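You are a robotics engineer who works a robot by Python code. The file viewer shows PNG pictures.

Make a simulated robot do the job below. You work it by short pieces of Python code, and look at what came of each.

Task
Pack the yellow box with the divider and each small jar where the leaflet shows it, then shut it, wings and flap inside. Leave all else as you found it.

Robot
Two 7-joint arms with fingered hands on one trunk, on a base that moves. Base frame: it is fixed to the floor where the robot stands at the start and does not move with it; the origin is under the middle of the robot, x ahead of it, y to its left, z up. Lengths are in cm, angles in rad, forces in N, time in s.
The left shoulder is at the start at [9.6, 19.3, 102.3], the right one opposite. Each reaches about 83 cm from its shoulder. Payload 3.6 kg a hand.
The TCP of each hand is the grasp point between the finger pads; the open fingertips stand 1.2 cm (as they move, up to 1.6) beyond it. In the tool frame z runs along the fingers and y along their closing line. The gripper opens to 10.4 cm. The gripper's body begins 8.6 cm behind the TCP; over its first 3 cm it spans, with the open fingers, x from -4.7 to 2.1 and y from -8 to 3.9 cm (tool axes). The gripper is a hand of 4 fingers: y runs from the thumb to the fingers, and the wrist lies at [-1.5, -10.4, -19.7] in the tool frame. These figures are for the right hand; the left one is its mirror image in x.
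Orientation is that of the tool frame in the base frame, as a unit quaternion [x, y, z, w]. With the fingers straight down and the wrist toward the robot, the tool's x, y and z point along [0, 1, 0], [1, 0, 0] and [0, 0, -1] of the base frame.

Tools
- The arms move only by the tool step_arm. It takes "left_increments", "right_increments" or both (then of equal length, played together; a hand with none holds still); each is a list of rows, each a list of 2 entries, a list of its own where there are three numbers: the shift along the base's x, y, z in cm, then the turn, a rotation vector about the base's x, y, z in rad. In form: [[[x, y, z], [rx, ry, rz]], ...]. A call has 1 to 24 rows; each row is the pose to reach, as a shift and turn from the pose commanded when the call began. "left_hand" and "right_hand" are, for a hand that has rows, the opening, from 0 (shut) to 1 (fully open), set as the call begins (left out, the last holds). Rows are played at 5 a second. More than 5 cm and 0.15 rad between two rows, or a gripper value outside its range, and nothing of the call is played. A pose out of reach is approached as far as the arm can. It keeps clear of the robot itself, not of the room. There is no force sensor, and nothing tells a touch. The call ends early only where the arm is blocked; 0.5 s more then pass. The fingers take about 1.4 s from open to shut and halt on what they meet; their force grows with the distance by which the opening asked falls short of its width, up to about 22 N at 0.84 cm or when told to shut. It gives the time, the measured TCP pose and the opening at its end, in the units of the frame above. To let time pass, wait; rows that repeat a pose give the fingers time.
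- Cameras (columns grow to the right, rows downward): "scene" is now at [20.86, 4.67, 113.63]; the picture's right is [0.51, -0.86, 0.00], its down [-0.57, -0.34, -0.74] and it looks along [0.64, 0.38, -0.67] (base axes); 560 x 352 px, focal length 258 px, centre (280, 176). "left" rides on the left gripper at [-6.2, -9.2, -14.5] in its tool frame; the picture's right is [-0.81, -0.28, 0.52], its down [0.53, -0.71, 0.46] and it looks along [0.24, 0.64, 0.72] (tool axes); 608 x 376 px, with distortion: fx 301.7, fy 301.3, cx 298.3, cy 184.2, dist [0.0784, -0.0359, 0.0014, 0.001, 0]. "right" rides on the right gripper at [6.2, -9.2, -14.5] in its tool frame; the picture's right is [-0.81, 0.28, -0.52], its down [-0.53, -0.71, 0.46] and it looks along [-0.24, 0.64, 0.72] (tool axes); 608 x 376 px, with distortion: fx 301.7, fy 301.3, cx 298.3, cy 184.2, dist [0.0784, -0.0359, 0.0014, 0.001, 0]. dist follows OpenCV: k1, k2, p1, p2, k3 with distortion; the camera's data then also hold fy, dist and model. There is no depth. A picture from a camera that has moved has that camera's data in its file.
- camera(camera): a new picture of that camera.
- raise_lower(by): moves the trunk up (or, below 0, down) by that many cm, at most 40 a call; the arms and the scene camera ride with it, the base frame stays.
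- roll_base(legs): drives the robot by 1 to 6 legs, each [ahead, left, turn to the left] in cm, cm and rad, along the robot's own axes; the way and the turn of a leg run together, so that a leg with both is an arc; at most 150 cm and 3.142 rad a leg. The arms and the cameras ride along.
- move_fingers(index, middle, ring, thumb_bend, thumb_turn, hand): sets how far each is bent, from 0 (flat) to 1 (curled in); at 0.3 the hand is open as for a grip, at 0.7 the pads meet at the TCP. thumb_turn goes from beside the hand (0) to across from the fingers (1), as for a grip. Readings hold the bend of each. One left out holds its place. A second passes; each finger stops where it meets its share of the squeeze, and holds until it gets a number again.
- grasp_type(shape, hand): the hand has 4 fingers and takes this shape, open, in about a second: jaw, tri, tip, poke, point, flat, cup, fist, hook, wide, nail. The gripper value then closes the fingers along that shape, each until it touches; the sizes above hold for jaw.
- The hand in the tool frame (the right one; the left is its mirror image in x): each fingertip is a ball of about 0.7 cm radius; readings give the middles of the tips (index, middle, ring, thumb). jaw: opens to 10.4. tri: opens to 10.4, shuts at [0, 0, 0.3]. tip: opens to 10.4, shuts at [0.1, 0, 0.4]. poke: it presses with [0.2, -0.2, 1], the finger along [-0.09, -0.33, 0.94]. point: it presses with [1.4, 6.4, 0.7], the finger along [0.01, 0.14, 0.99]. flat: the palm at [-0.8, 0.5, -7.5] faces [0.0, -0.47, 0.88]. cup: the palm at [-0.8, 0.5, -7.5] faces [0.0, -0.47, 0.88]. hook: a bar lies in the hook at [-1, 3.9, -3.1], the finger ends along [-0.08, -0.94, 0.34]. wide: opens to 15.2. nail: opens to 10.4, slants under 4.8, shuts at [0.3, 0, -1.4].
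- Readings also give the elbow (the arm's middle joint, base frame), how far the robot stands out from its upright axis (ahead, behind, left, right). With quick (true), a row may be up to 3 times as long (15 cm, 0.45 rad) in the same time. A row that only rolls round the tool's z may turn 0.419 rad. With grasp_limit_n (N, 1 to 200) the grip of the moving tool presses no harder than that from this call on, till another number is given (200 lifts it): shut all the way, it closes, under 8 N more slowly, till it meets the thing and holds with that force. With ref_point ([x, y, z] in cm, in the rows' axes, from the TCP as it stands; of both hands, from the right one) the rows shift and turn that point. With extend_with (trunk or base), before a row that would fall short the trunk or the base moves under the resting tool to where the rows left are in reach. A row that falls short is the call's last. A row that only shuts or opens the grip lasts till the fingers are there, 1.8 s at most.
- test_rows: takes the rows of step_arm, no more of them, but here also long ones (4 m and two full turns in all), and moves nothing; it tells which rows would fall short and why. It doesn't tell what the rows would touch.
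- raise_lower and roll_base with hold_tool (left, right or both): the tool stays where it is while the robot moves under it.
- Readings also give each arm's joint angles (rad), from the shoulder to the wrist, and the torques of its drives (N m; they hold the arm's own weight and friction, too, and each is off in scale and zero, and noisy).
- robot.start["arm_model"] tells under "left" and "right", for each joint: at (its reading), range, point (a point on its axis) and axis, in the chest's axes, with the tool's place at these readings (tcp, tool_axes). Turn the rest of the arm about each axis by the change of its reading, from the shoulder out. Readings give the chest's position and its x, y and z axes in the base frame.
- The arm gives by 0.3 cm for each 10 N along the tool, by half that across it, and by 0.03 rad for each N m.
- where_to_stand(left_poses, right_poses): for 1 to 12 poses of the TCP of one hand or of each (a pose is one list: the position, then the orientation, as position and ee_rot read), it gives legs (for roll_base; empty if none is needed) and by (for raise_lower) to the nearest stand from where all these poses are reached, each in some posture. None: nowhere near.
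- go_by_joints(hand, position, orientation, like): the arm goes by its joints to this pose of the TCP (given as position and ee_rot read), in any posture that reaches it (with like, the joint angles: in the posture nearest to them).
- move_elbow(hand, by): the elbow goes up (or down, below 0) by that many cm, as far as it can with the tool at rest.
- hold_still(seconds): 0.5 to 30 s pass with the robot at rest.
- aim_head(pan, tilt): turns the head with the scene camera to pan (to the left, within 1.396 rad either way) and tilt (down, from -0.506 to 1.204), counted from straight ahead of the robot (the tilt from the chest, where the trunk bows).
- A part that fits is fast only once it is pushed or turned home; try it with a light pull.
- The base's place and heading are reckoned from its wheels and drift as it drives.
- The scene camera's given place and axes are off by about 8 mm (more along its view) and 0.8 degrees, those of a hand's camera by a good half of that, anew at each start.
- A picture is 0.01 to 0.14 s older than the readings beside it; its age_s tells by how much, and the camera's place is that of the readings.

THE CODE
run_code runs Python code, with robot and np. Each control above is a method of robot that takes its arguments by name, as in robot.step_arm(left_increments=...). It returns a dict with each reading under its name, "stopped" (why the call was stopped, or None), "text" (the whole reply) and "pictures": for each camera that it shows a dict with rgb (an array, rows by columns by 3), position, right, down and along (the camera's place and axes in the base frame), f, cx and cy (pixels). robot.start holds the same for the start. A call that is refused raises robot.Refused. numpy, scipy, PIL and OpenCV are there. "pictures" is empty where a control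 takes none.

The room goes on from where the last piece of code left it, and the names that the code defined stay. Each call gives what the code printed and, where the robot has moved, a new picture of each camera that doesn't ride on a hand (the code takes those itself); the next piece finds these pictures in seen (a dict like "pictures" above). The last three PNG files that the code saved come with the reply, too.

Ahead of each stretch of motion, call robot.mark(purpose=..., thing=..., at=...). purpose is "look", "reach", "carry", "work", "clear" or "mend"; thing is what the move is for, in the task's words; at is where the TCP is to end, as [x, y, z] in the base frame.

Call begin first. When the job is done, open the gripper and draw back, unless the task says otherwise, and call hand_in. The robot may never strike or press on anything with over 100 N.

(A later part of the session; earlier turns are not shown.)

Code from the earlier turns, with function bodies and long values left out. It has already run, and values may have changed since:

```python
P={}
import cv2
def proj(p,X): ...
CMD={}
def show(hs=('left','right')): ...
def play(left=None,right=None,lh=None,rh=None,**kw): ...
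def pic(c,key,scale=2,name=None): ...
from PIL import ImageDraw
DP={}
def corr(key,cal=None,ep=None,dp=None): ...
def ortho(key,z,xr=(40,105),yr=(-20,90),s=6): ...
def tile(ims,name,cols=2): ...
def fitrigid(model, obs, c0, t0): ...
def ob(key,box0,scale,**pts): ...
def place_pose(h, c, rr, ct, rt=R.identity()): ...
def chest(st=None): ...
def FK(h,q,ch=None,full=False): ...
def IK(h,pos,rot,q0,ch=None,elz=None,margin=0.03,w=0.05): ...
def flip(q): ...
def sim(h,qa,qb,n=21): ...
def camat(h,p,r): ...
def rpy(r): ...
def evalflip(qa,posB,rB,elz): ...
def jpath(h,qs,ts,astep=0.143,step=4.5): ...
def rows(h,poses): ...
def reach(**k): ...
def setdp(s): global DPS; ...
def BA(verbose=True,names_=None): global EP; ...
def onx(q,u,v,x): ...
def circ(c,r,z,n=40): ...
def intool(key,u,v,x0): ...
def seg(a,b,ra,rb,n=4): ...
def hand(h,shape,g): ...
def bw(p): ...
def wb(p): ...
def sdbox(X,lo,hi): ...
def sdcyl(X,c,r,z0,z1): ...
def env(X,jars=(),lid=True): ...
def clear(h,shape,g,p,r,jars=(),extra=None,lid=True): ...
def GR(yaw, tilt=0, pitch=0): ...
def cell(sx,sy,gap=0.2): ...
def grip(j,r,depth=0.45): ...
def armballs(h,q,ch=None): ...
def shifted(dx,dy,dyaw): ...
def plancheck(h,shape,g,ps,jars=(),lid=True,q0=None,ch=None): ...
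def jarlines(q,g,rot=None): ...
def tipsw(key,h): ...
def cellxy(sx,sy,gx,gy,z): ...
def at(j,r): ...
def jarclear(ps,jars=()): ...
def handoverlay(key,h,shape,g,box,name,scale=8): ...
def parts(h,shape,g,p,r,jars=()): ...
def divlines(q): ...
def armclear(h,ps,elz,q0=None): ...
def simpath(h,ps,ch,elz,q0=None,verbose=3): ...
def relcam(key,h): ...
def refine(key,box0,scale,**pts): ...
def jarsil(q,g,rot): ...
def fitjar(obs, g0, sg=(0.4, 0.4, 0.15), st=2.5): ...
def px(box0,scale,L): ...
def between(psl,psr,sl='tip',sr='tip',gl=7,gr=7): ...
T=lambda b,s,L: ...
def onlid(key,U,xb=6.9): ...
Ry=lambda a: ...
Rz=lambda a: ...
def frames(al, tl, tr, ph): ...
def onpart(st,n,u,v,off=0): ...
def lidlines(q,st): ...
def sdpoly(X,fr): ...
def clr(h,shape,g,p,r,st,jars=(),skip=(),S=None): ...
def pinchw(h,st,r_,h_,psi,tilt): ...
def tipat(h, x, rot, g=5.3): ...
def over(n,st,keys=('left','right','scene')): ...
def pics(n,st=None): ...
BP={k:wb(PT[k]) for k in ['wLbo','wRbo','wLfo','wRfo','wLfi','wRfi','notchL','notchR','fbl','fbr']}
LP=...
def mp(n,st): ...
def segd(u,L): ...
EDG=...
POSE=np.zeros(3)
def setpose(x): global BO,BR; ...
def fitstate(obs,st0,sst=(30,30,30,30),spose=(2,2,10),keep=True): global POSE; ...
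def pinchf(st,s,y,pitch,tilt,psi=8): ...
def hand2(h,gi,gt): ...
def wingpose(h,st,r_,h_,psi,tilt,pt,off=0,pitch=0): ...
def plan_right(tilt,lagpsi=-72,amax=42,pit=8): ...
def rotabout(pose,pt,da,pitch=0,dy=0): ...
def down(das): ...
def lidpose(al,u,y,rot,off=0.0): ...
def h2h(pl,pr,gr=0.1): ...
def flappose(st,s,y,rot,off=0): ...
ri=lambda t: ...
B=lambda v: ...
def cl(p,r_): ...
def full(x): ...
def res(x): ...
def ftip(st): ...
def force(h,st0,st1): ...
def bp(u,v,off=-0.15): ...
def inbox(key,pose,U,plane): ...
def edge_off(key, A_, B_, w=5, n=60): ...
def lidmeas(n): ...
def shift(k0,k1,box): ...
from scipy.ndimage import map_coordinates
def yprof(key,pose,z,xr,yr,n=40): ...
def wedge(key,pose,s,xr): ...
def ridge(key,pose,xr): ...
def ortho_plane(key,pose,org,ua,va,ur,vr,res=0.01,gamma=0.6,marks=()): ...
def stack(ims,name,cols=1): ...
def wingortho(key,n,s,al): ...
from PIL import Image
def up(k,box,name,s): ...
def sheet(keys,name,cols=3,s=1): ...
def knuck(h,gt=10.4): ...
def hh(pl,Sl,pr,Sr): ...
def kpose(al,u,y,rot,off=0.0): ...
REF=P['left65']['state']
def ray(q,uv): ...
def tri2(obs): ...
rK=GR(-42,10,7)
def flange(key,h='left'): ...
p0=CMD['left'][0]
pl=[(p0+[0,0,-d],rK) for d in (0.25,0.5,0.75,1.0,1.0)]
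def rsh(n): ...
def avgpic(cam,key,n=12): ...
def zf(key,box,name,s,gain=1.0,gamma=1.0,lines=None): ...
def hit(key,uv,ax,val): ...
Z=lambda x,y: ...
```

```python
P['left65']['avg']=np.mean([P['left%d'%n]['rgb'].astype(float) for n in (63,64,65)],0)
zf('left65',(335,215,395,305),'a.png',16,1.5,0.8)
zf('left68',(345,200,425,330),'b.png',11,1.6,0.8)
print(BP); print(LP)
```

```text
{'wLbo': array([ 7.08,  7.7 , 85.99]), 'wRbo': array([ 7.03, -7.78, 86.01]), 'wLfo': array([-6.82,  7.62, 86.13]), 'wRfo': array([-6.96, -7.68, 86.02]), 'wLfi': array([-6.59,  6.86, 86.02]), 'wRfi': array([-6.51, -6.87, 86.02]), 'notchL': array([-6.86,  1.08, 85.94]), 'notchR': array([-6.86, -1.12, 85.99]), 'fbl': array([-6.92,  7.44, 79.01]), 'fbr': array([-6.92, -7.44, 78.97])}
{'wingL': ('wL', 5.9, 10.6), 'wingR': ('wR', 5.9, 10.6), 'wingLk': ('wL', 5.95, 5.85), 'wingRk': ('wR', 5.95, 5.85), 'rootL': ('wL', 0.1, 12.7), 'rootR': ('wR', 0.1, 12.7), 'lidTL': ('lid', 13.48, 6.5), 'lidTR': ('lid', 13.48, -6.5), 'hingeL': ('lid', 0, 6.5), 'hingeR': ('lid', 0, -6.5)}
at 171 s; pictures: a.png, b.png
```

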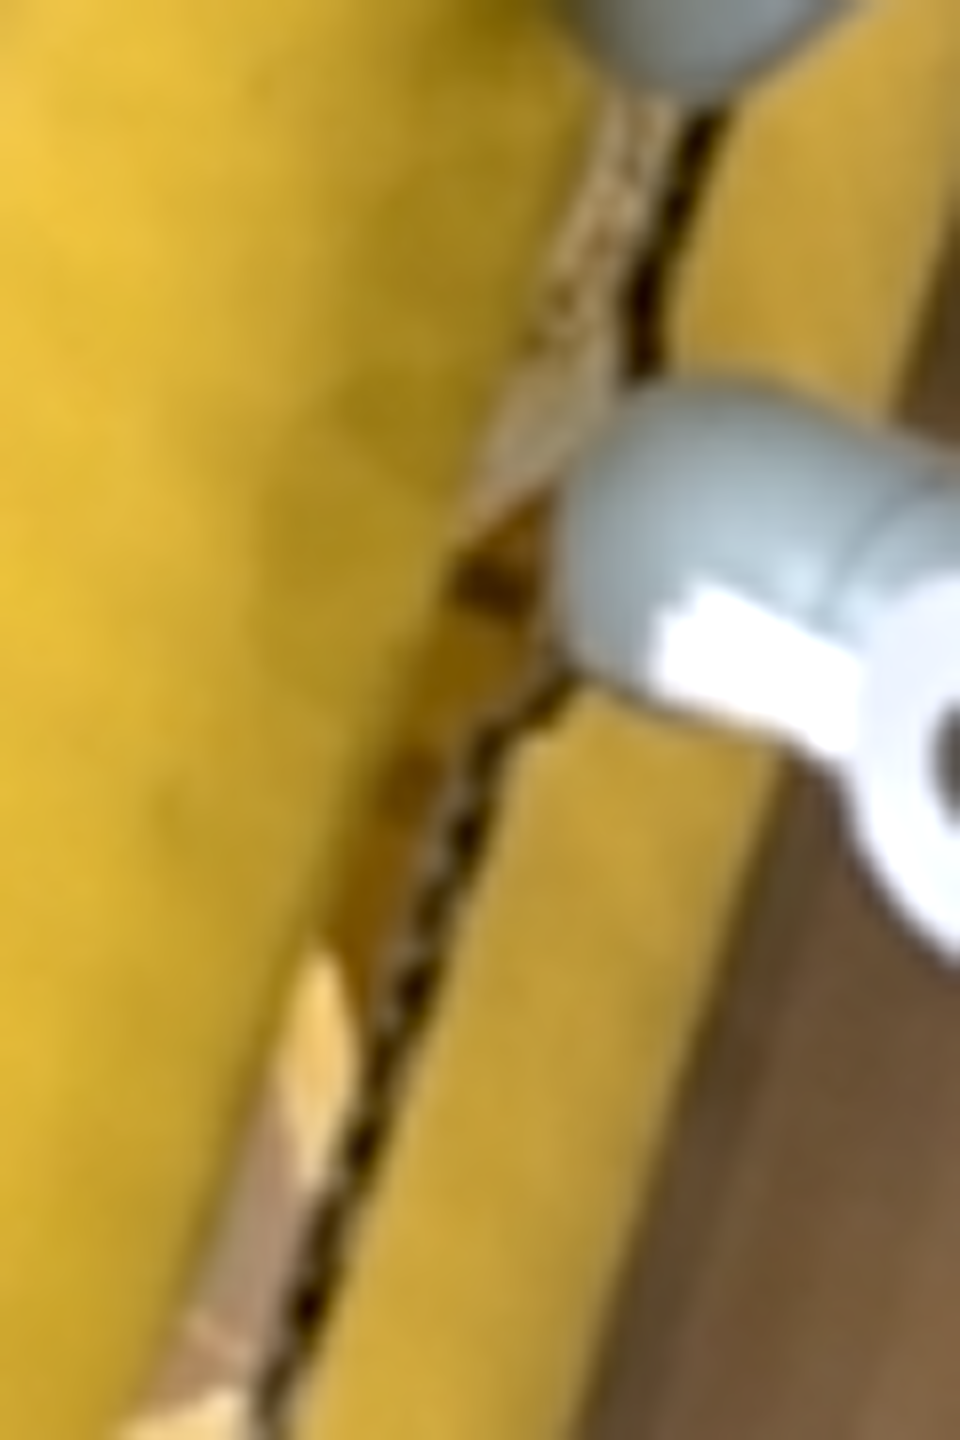

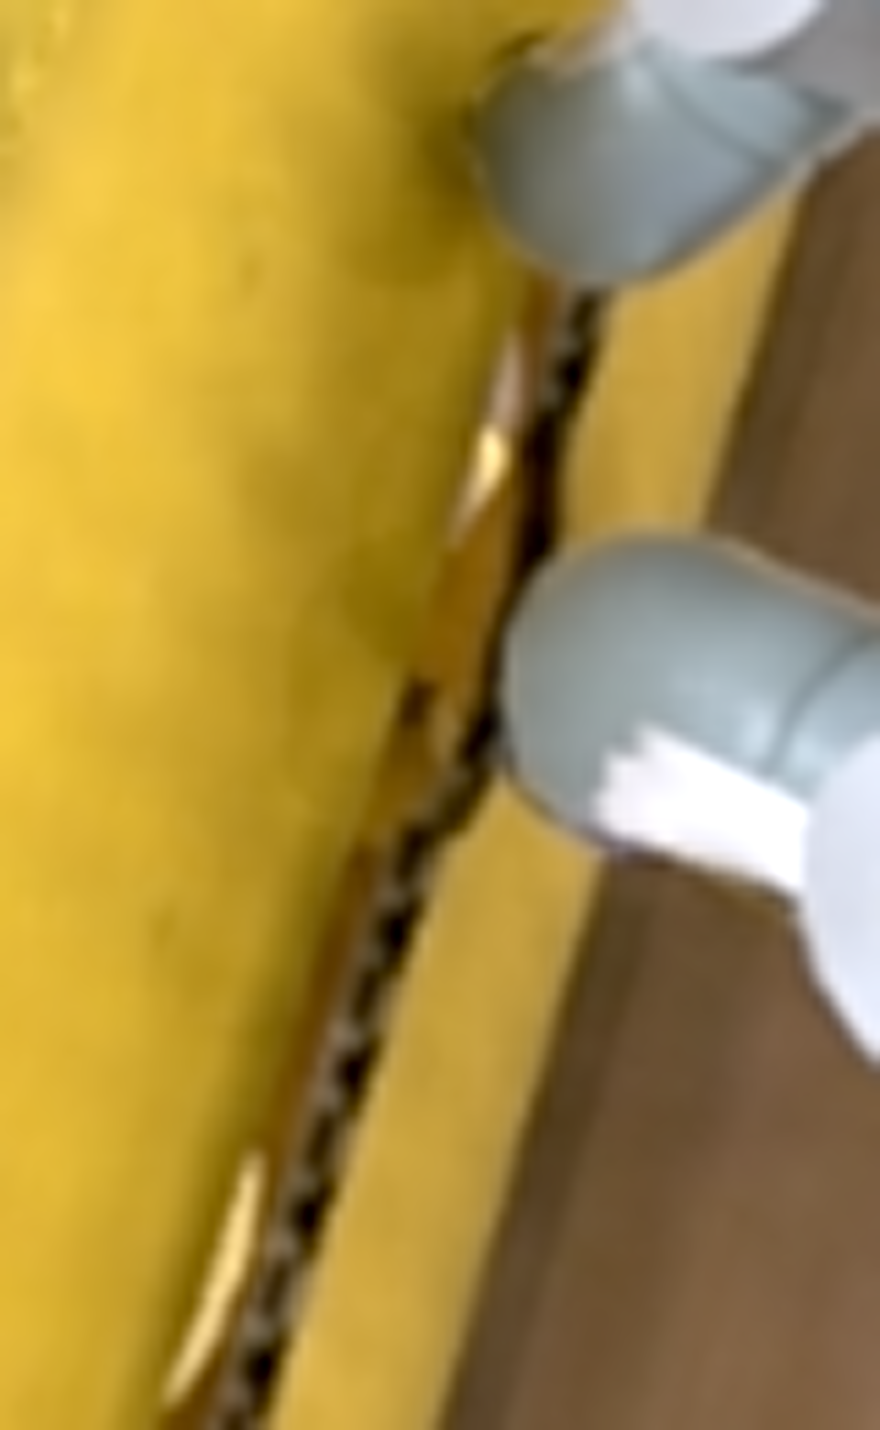

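```python
A=lambda x,y:(335+x/16,215+y/16); Bq=lambda x,y:(345+x/11,200+y/11)
print(wb(np.array(corr('left65')['position'])).round(2))
for k,T,s2,nl,nr in (('left65',A,(492,585),(520,745),(668,315)),('left68',Bq,(420,700),(435,848),(562,455))):
    print(k,'strip2 top',[hit(k,T(*s2),2,z) for z in (83.6,83.7)],'notchL',hit(k,T(*nl),2,86.03),'notchR',hit(k,T(*nr),2,86.03))
C=lambda x,y:(190+x/9,255+y/9); D_=lambda x,y:(300+x/7,140+y/7)
print('left wall inner front corner',hit('left65',C(1320,712),2,86.1),'outer',hit('left65',C(1338,860),2,86.1),'right wall inner front',hit('left65',D_(640,232),2,86.1),'outer',hit('left65',D_(690,178),2,86.1))
print('left wall inner edge',hit('left65',C(160,130),2,86.1),hit('left65',C(700,408),2,86.1))
```

```text
[-12.25   5.5  110.43]
left65 strip2 top [array([-5.95, -0.24, 83.6 ]), array([-5.98, -0.22, 83.7 ])] notchL [-6.9   0.99 86.03] notchR [-6.91 -1.33 86.03]
left68 strip2 top [array([-6.02, -0.23, 83.6 ]), array([-6.04, -0.21, 83.7 ])] notchL [-6.76  1.02 86.03] notchR [-6.77 -1.35 86.03]
left wall inner front corner [-6.45  6.71 86.1 ] outer [-6.95  7.61 86.1 ] right wall inner front [-6.4  -7.07 86.1 ] outer [-6.76 -7.95 86.1 ]
left wall inner edge [ 6.76  6.68 86.1 ] [-0.26  6.78 86.1 ]
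at 171 s; pictures: none, as the robot has not moved
```

```python
def orth(key,org,ua,va,ur,vr,res=0.005,gain=2.5,gamma=0.8,lines=()):
    q=corr(key); us=np.arange(*ur,res); vs=np.arange(*vr,res)[::-1]
    G=np.array(org)+us[None,:,None]*np.array(ua)+vs[:,None,None]*np.array(va); U=proj(q,bw(G.reshape(-1,3)))
    g=P[key].get('avg',P[key]['rgb']).astype(float); a=np.stack([map_coordinates(g[...,c],[U[:,1]-.5,U[:,0]-.5],order=3,mode='nearest') for c in range(3)],1).reshape(len(vs),len(us),3)
    im=Image.fromarray((255*(np.clip(a*gain,0,255)/255)**gamma).astype(np.uint8)); d=ImageDraw.Draw(im)
    for l,c in lines: d.line([((u-ur[0])/res,(vr[1]-v)/res) for u,v in l],fill=c,width=1)
    return im
im=orth('right68',[0.3,0,0],[0,-1,0],[0,0,1],(-7.3,-5.0),(81.5,85),res=0.003,gain=3.0,lines=[([(-5,83.62),(-6.175,83.62),(-6.475,83.07),(-6.475,81.5)],(0,0,255)),([(-6.85,85),(-6.85,81.5)],(255,0,0))]); im2=orth('right68',[0.3,0,0],[0,-1,0],[0,0,1],(-7.3,-5.0),(81.5,85),res=0.003,gain=4.0,gamma=1.3)
S_=Image.new('RGB',(im.width*2,im.height)); S_.paste(im,(0,0)); S_.paste(im2,(im.width,0)); S_.save('a.png')
zf('right4',(195,180,275,250),'b.png',14,1.3,0.9); zf('right7',(225,180,295,240),'c.png',16,1.5,0.9)
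```

```text
at 171 s; pictures: a.png, b.png, c.png
```

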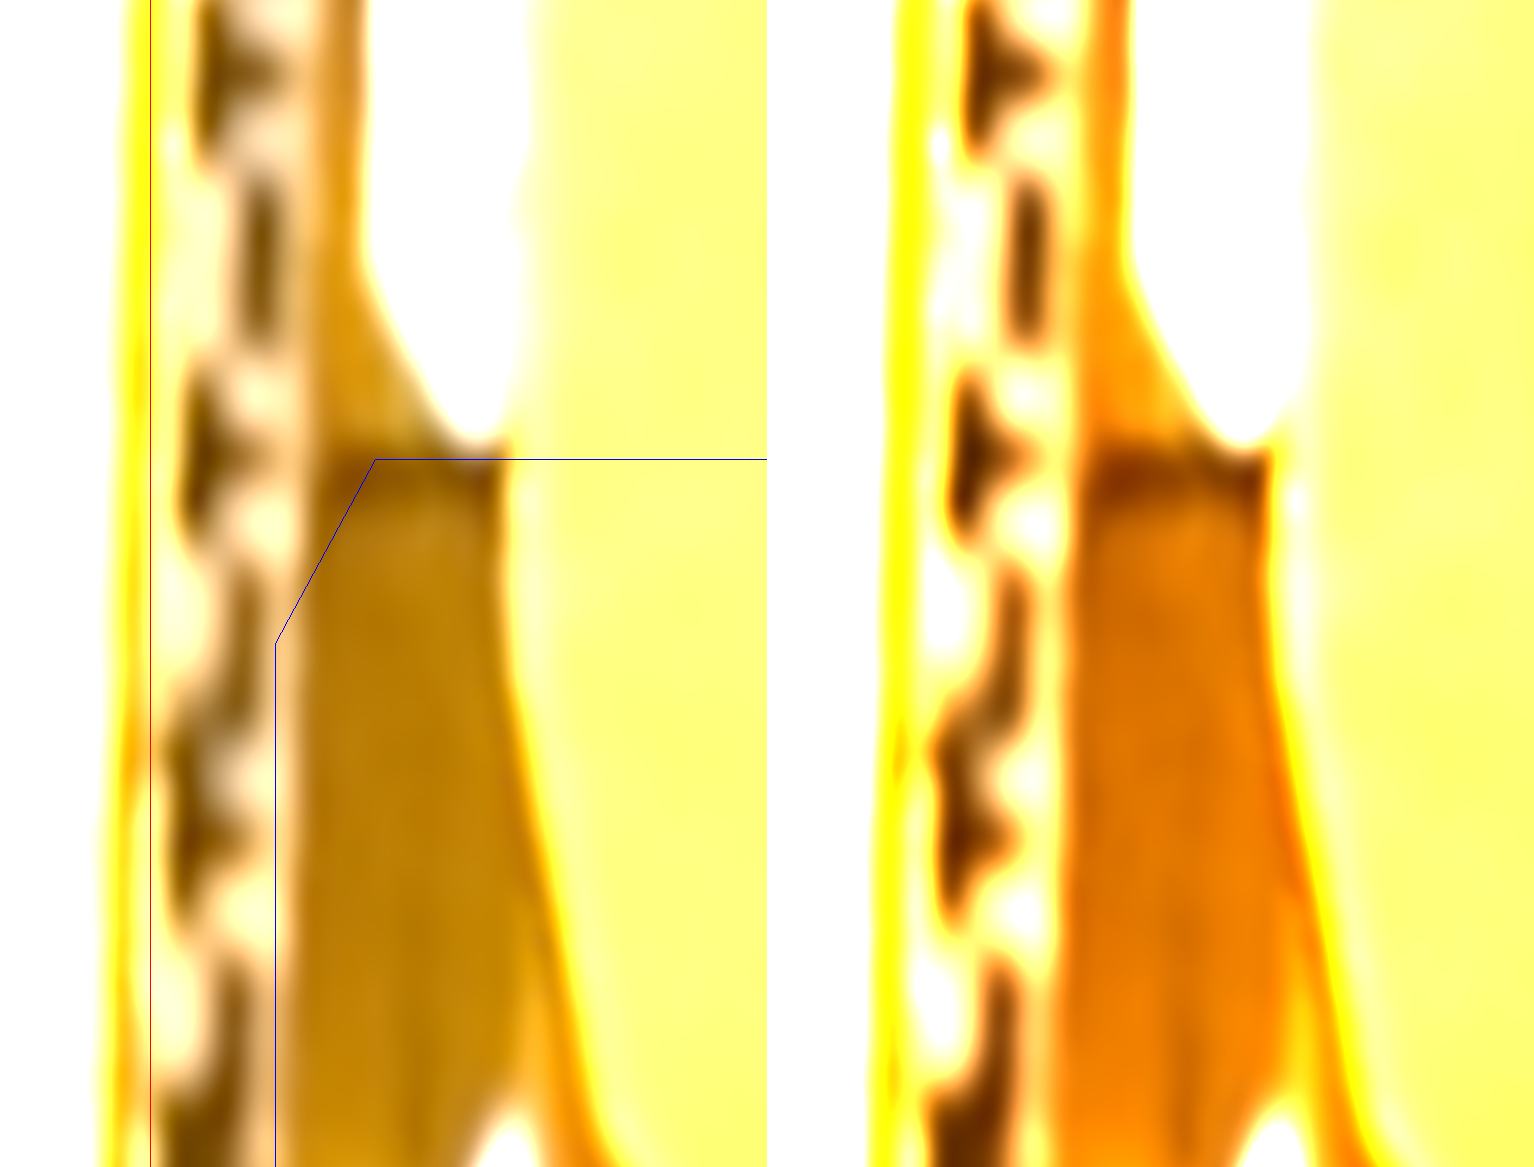

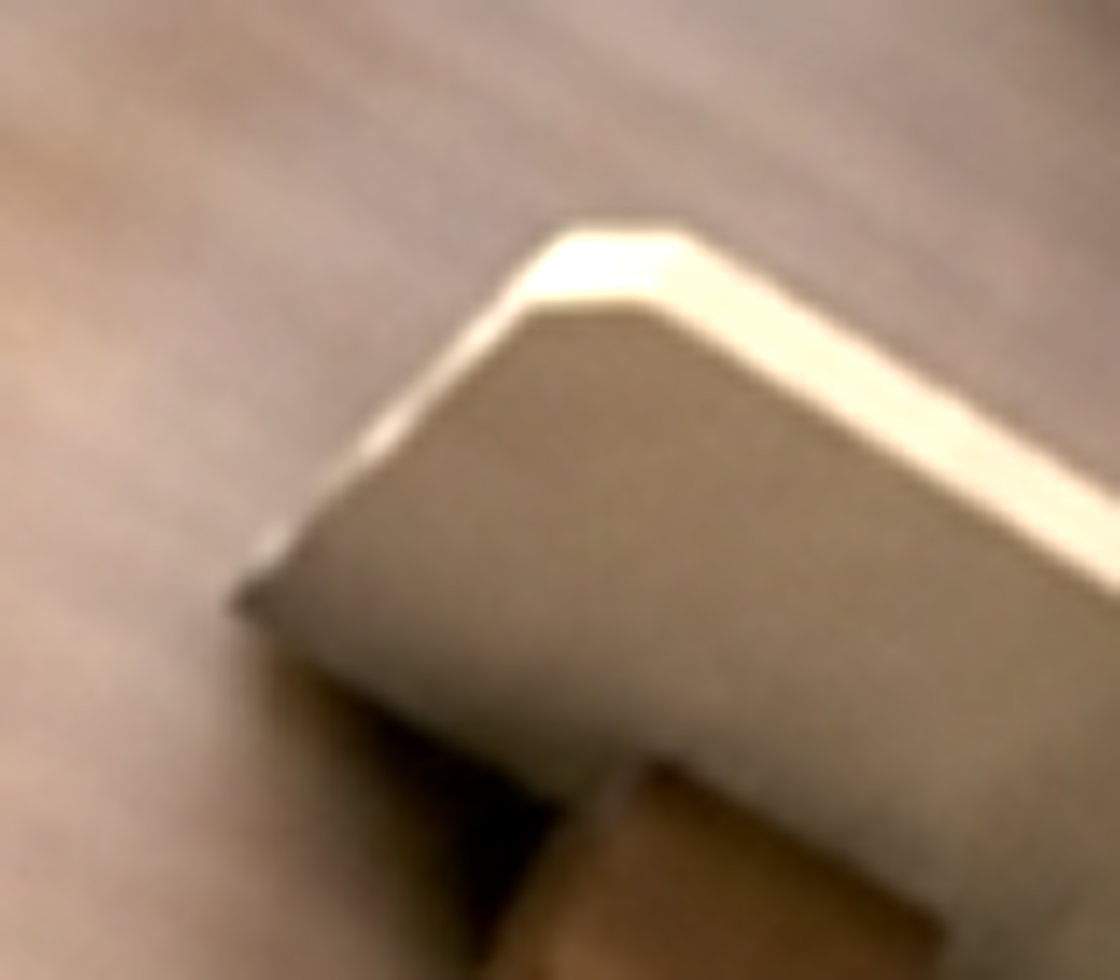

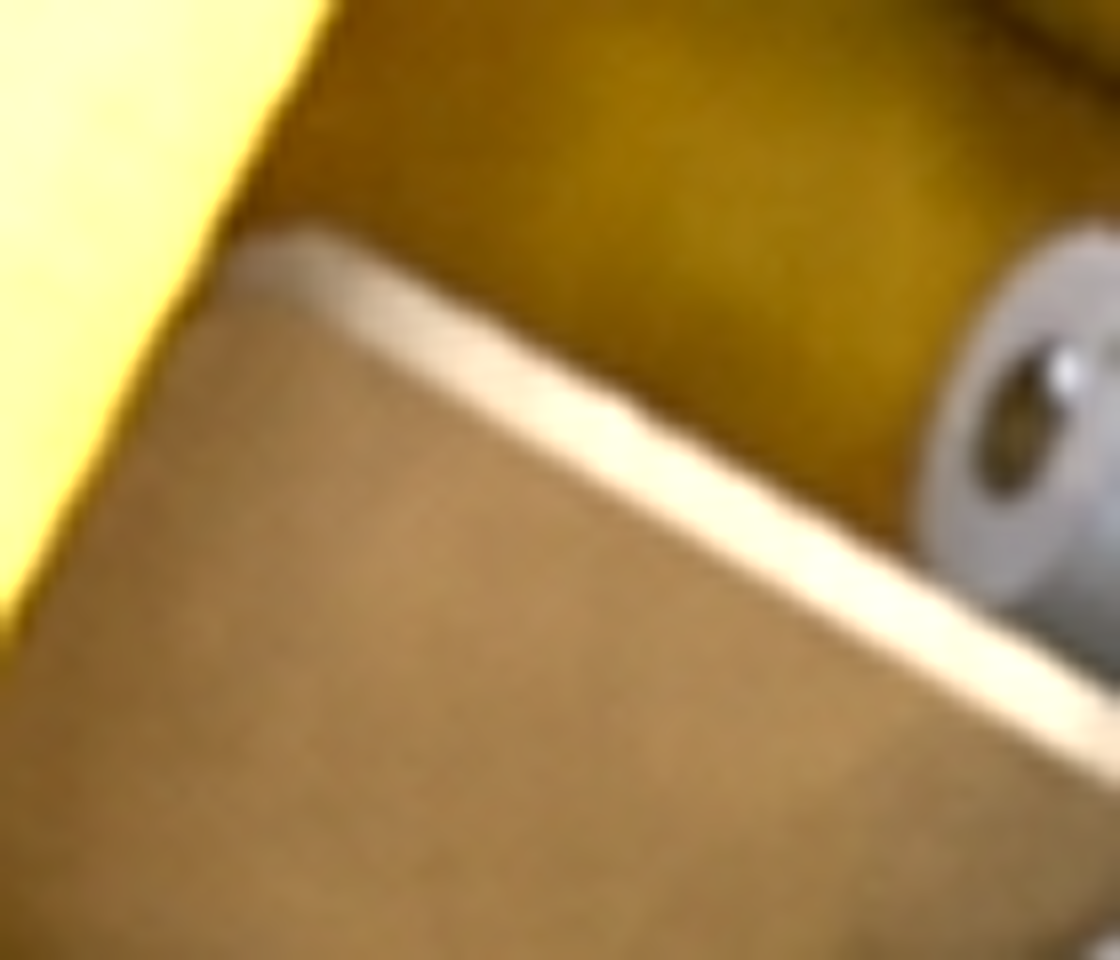

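```python
print(POSE, [k for k in DP]); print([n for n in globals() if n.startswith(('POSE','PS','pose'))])
sheet(['right18','right19','right22','right23','right25','right26','right27','right31','right32','right33','right34','left35'],'a.png')
sheet(['left37','right37','left38','right38','left39','right39','left40','right40','left41','right41','left42','right42'],'b.png')
sheet(['left43','right43','left44','right44','left45','left46','left47','left48','left49','left51','left53','left55'],'c.png')
```

```text
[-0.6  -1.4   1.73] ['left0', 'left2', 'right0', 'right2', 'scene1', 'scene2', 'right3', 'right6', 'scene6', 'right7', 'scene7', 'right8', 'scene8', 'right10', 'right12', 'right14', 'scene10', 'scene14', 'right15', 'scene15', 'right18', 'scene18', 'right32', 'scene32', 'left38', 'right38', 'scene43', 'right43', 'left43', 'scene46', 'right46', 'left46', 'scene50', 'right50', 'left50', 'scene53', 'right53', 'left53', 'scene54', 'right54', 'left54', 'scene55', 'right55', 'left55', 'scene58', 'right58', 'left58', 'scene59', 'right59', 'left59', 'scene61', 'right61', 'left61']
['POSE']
at 171 s; pictures: a.png, b.png, c.png
```

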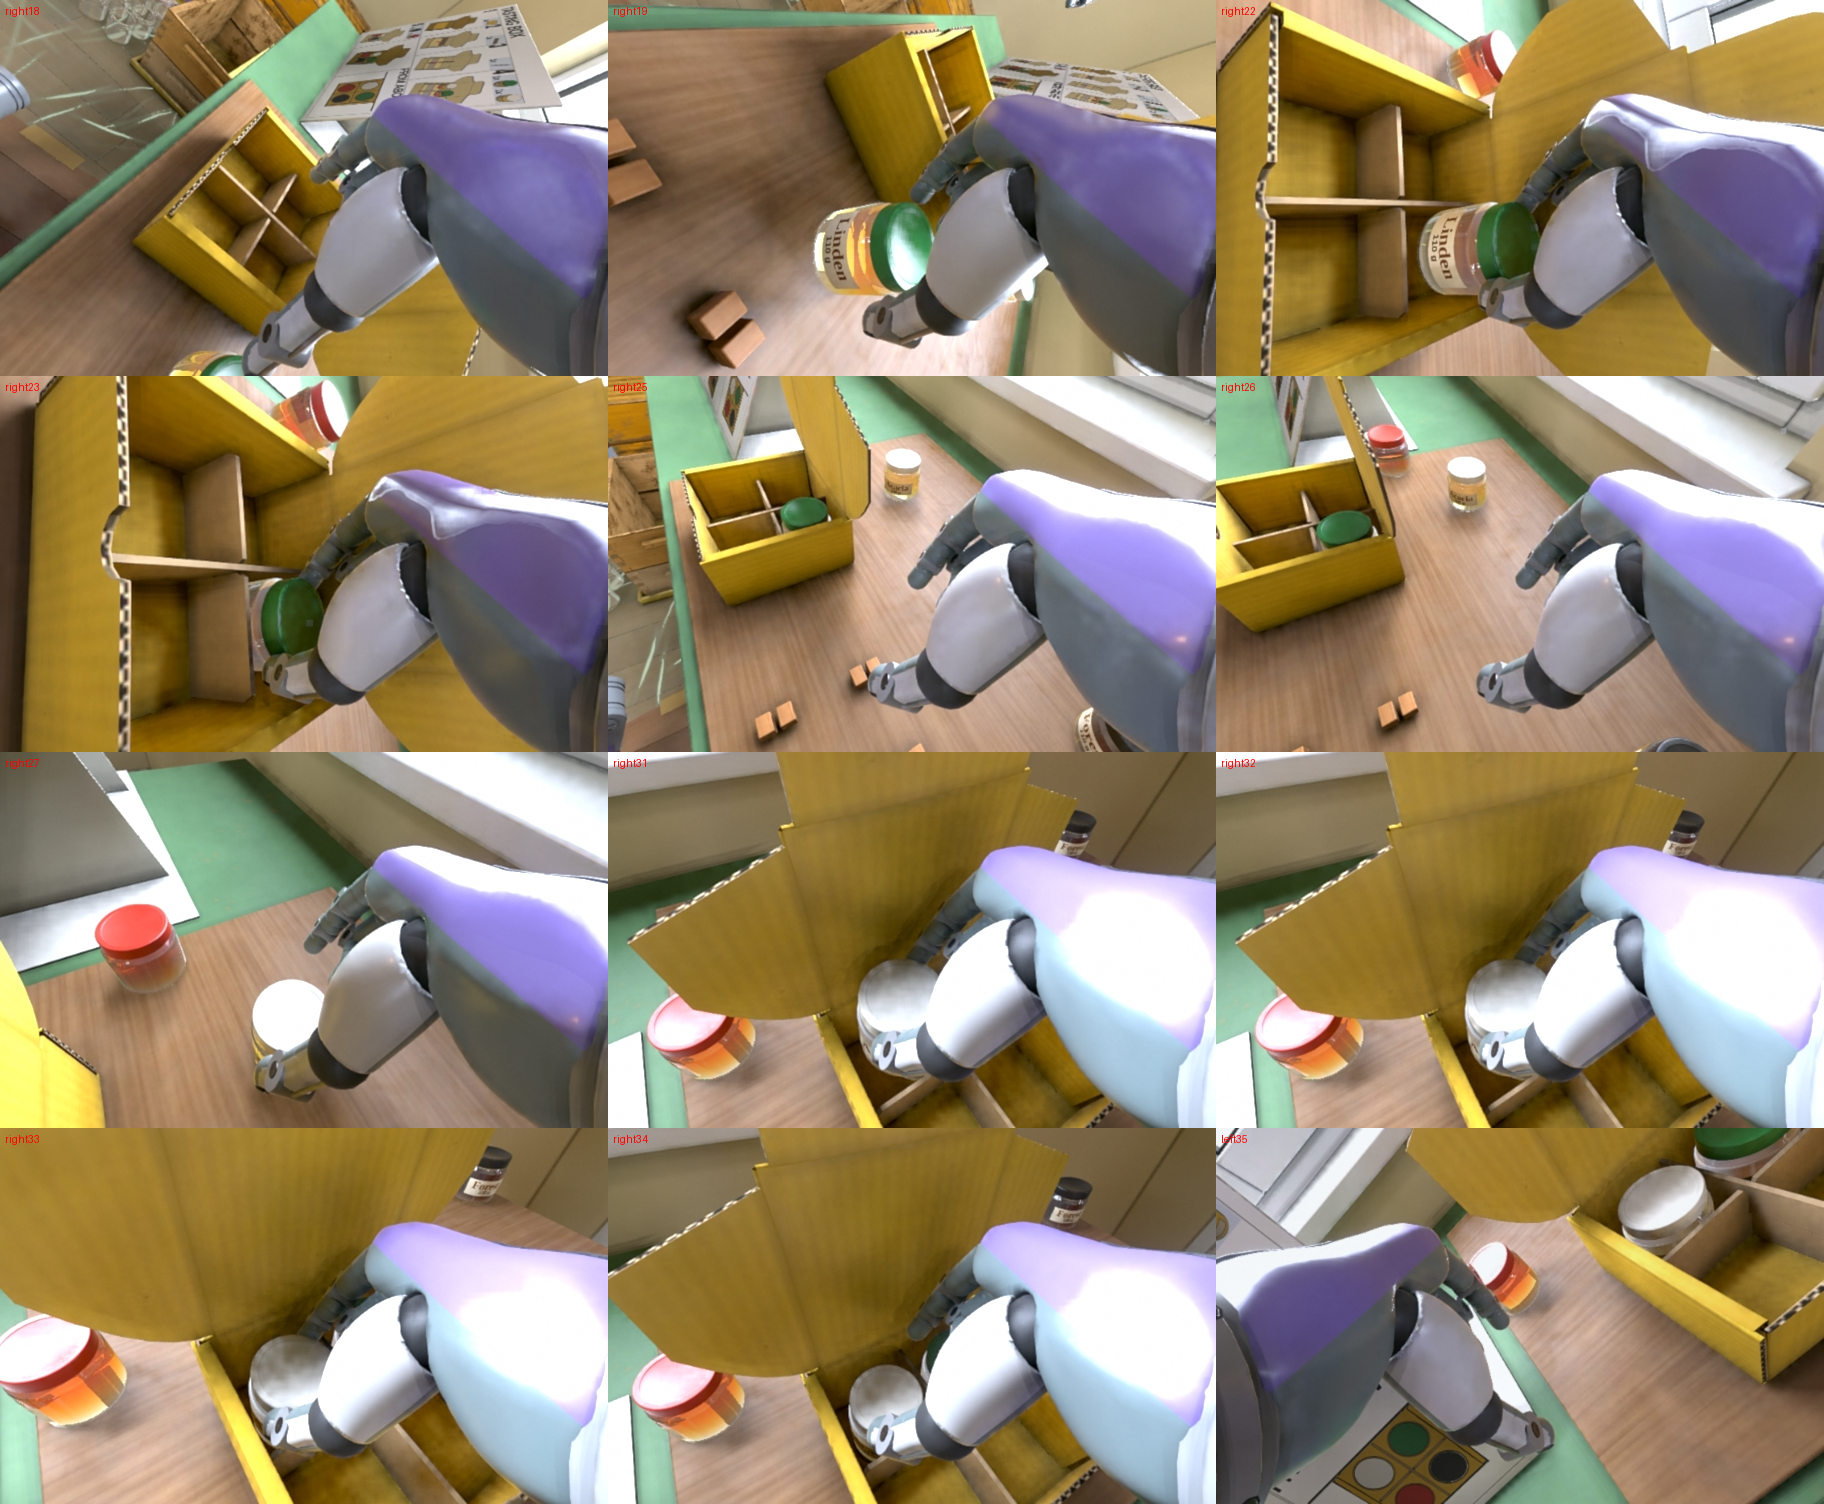

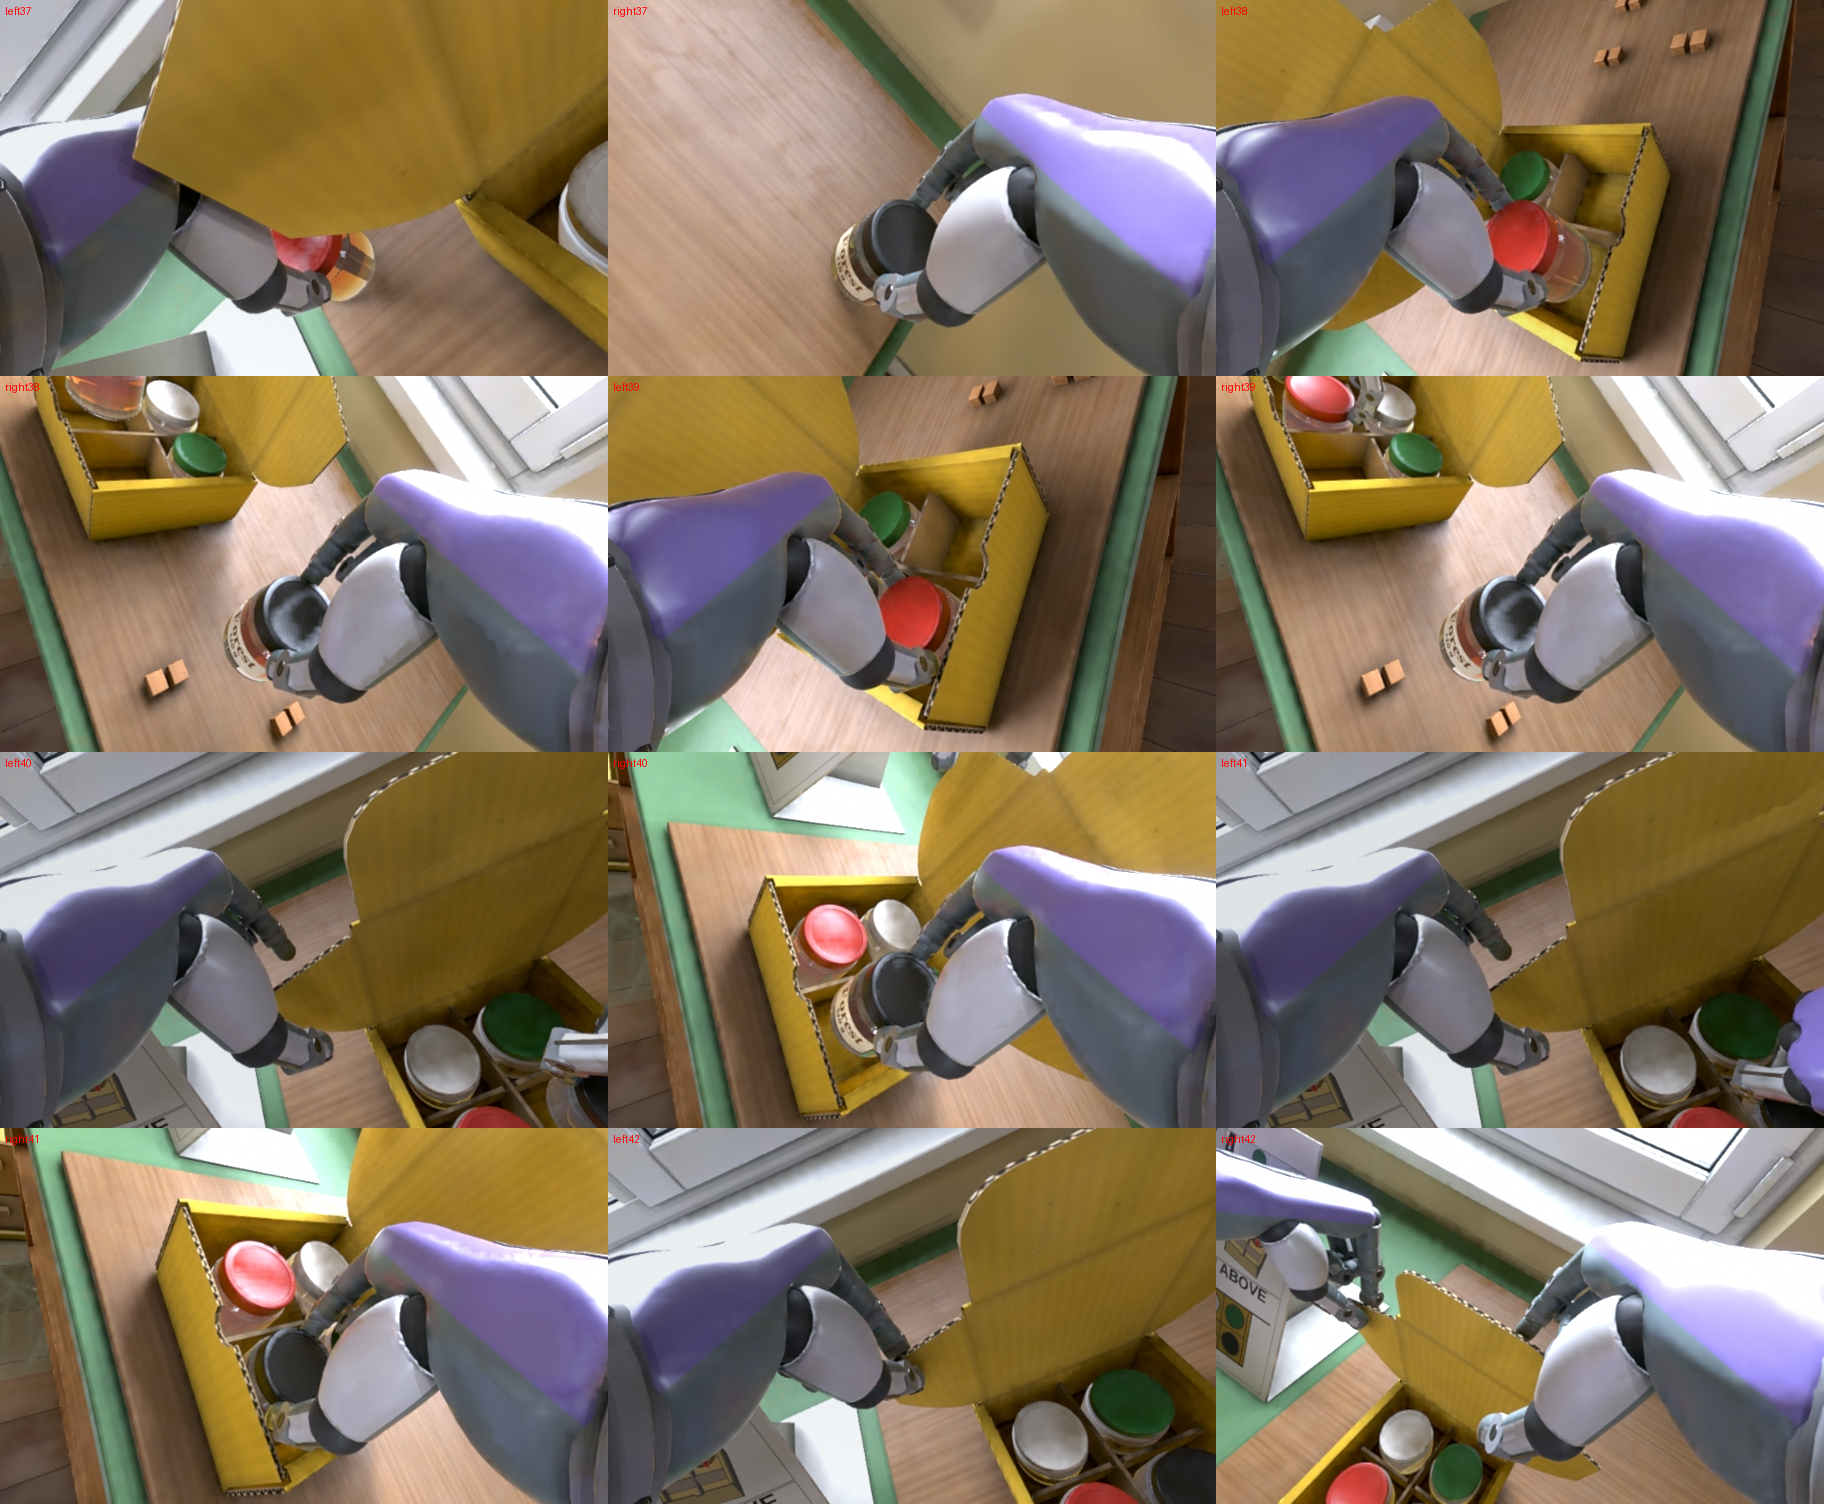

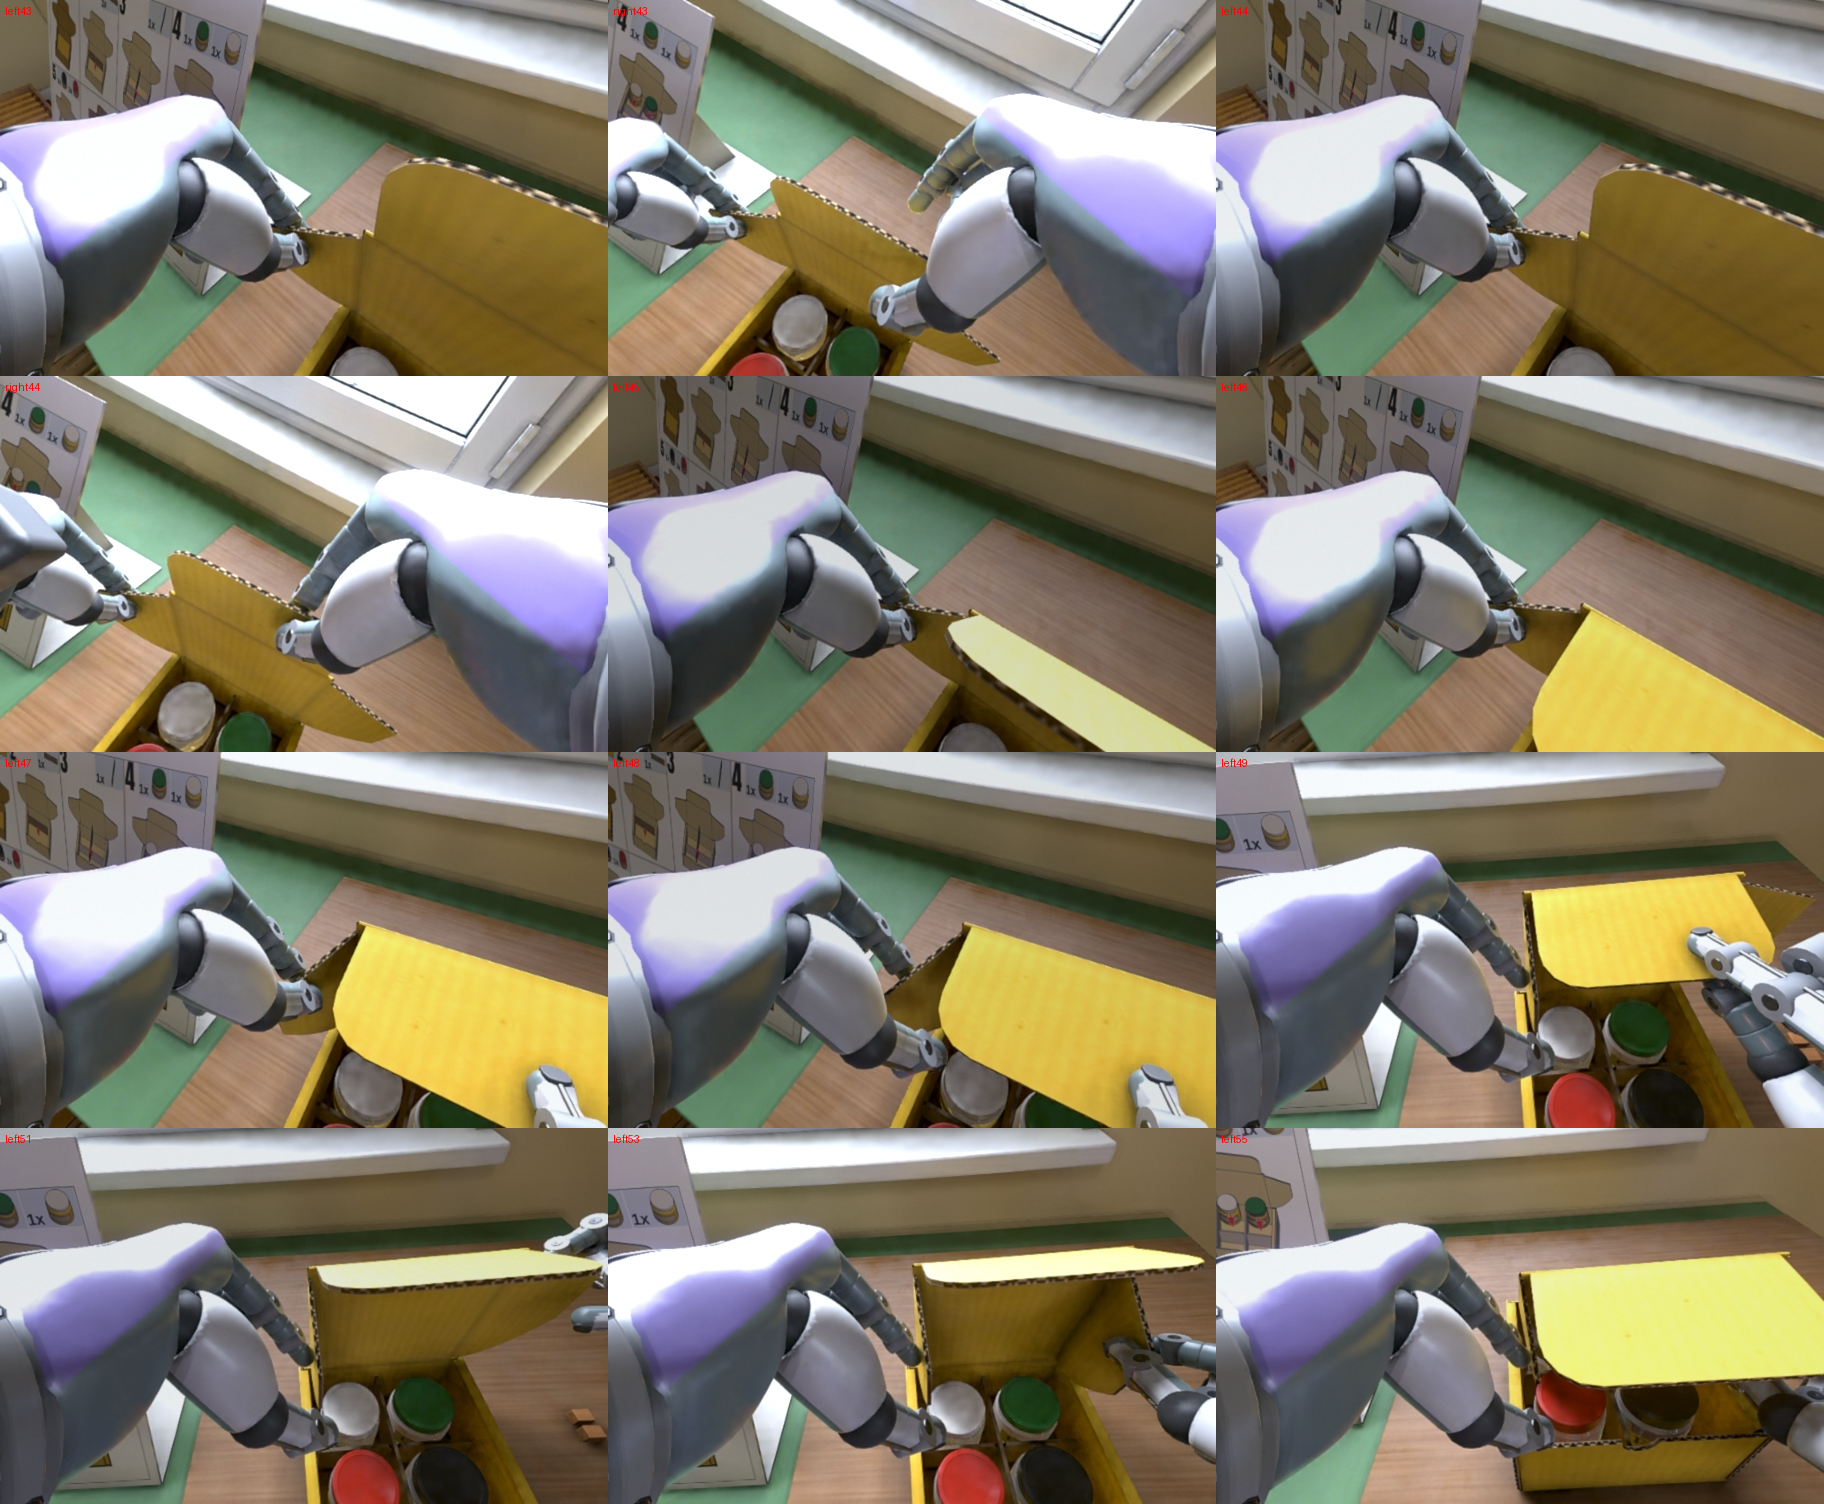

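```python
setpose(np.zeros(3))
ims=[orth(k,[0.16,0,0],[0,-1,0],[0,0,1],(-8.2,8.2),(78.3,86.8),res=0.01,gain=1.7,gamma=0.8,lines=[([(u,78.3),(u,78.8)],(255,0,255)) for u in (-7,-6.5,-6,0,6,6.5,7)]+[([(-8.2,z),(-7.9,z)],(255,0,255)) for z in (79,83,83.5,84,86)]) for k in ('right22','right23','scene36')]
for k in ('right22','right23','scene36'): print(k,wb(np.array(corr(k)['position'])).round(2))
setpose(POSE)
for im,n in zip(ims,'abc'): im.save(n+'.png')
```

```text
right22 [-11.25  -2.39  99.56]
right23 [-11.34  -2.19  94.73]
scene36 [-31.33  -2.24 115.3 ]
at 171 s; pictures: a.png, b.png, c.png
```

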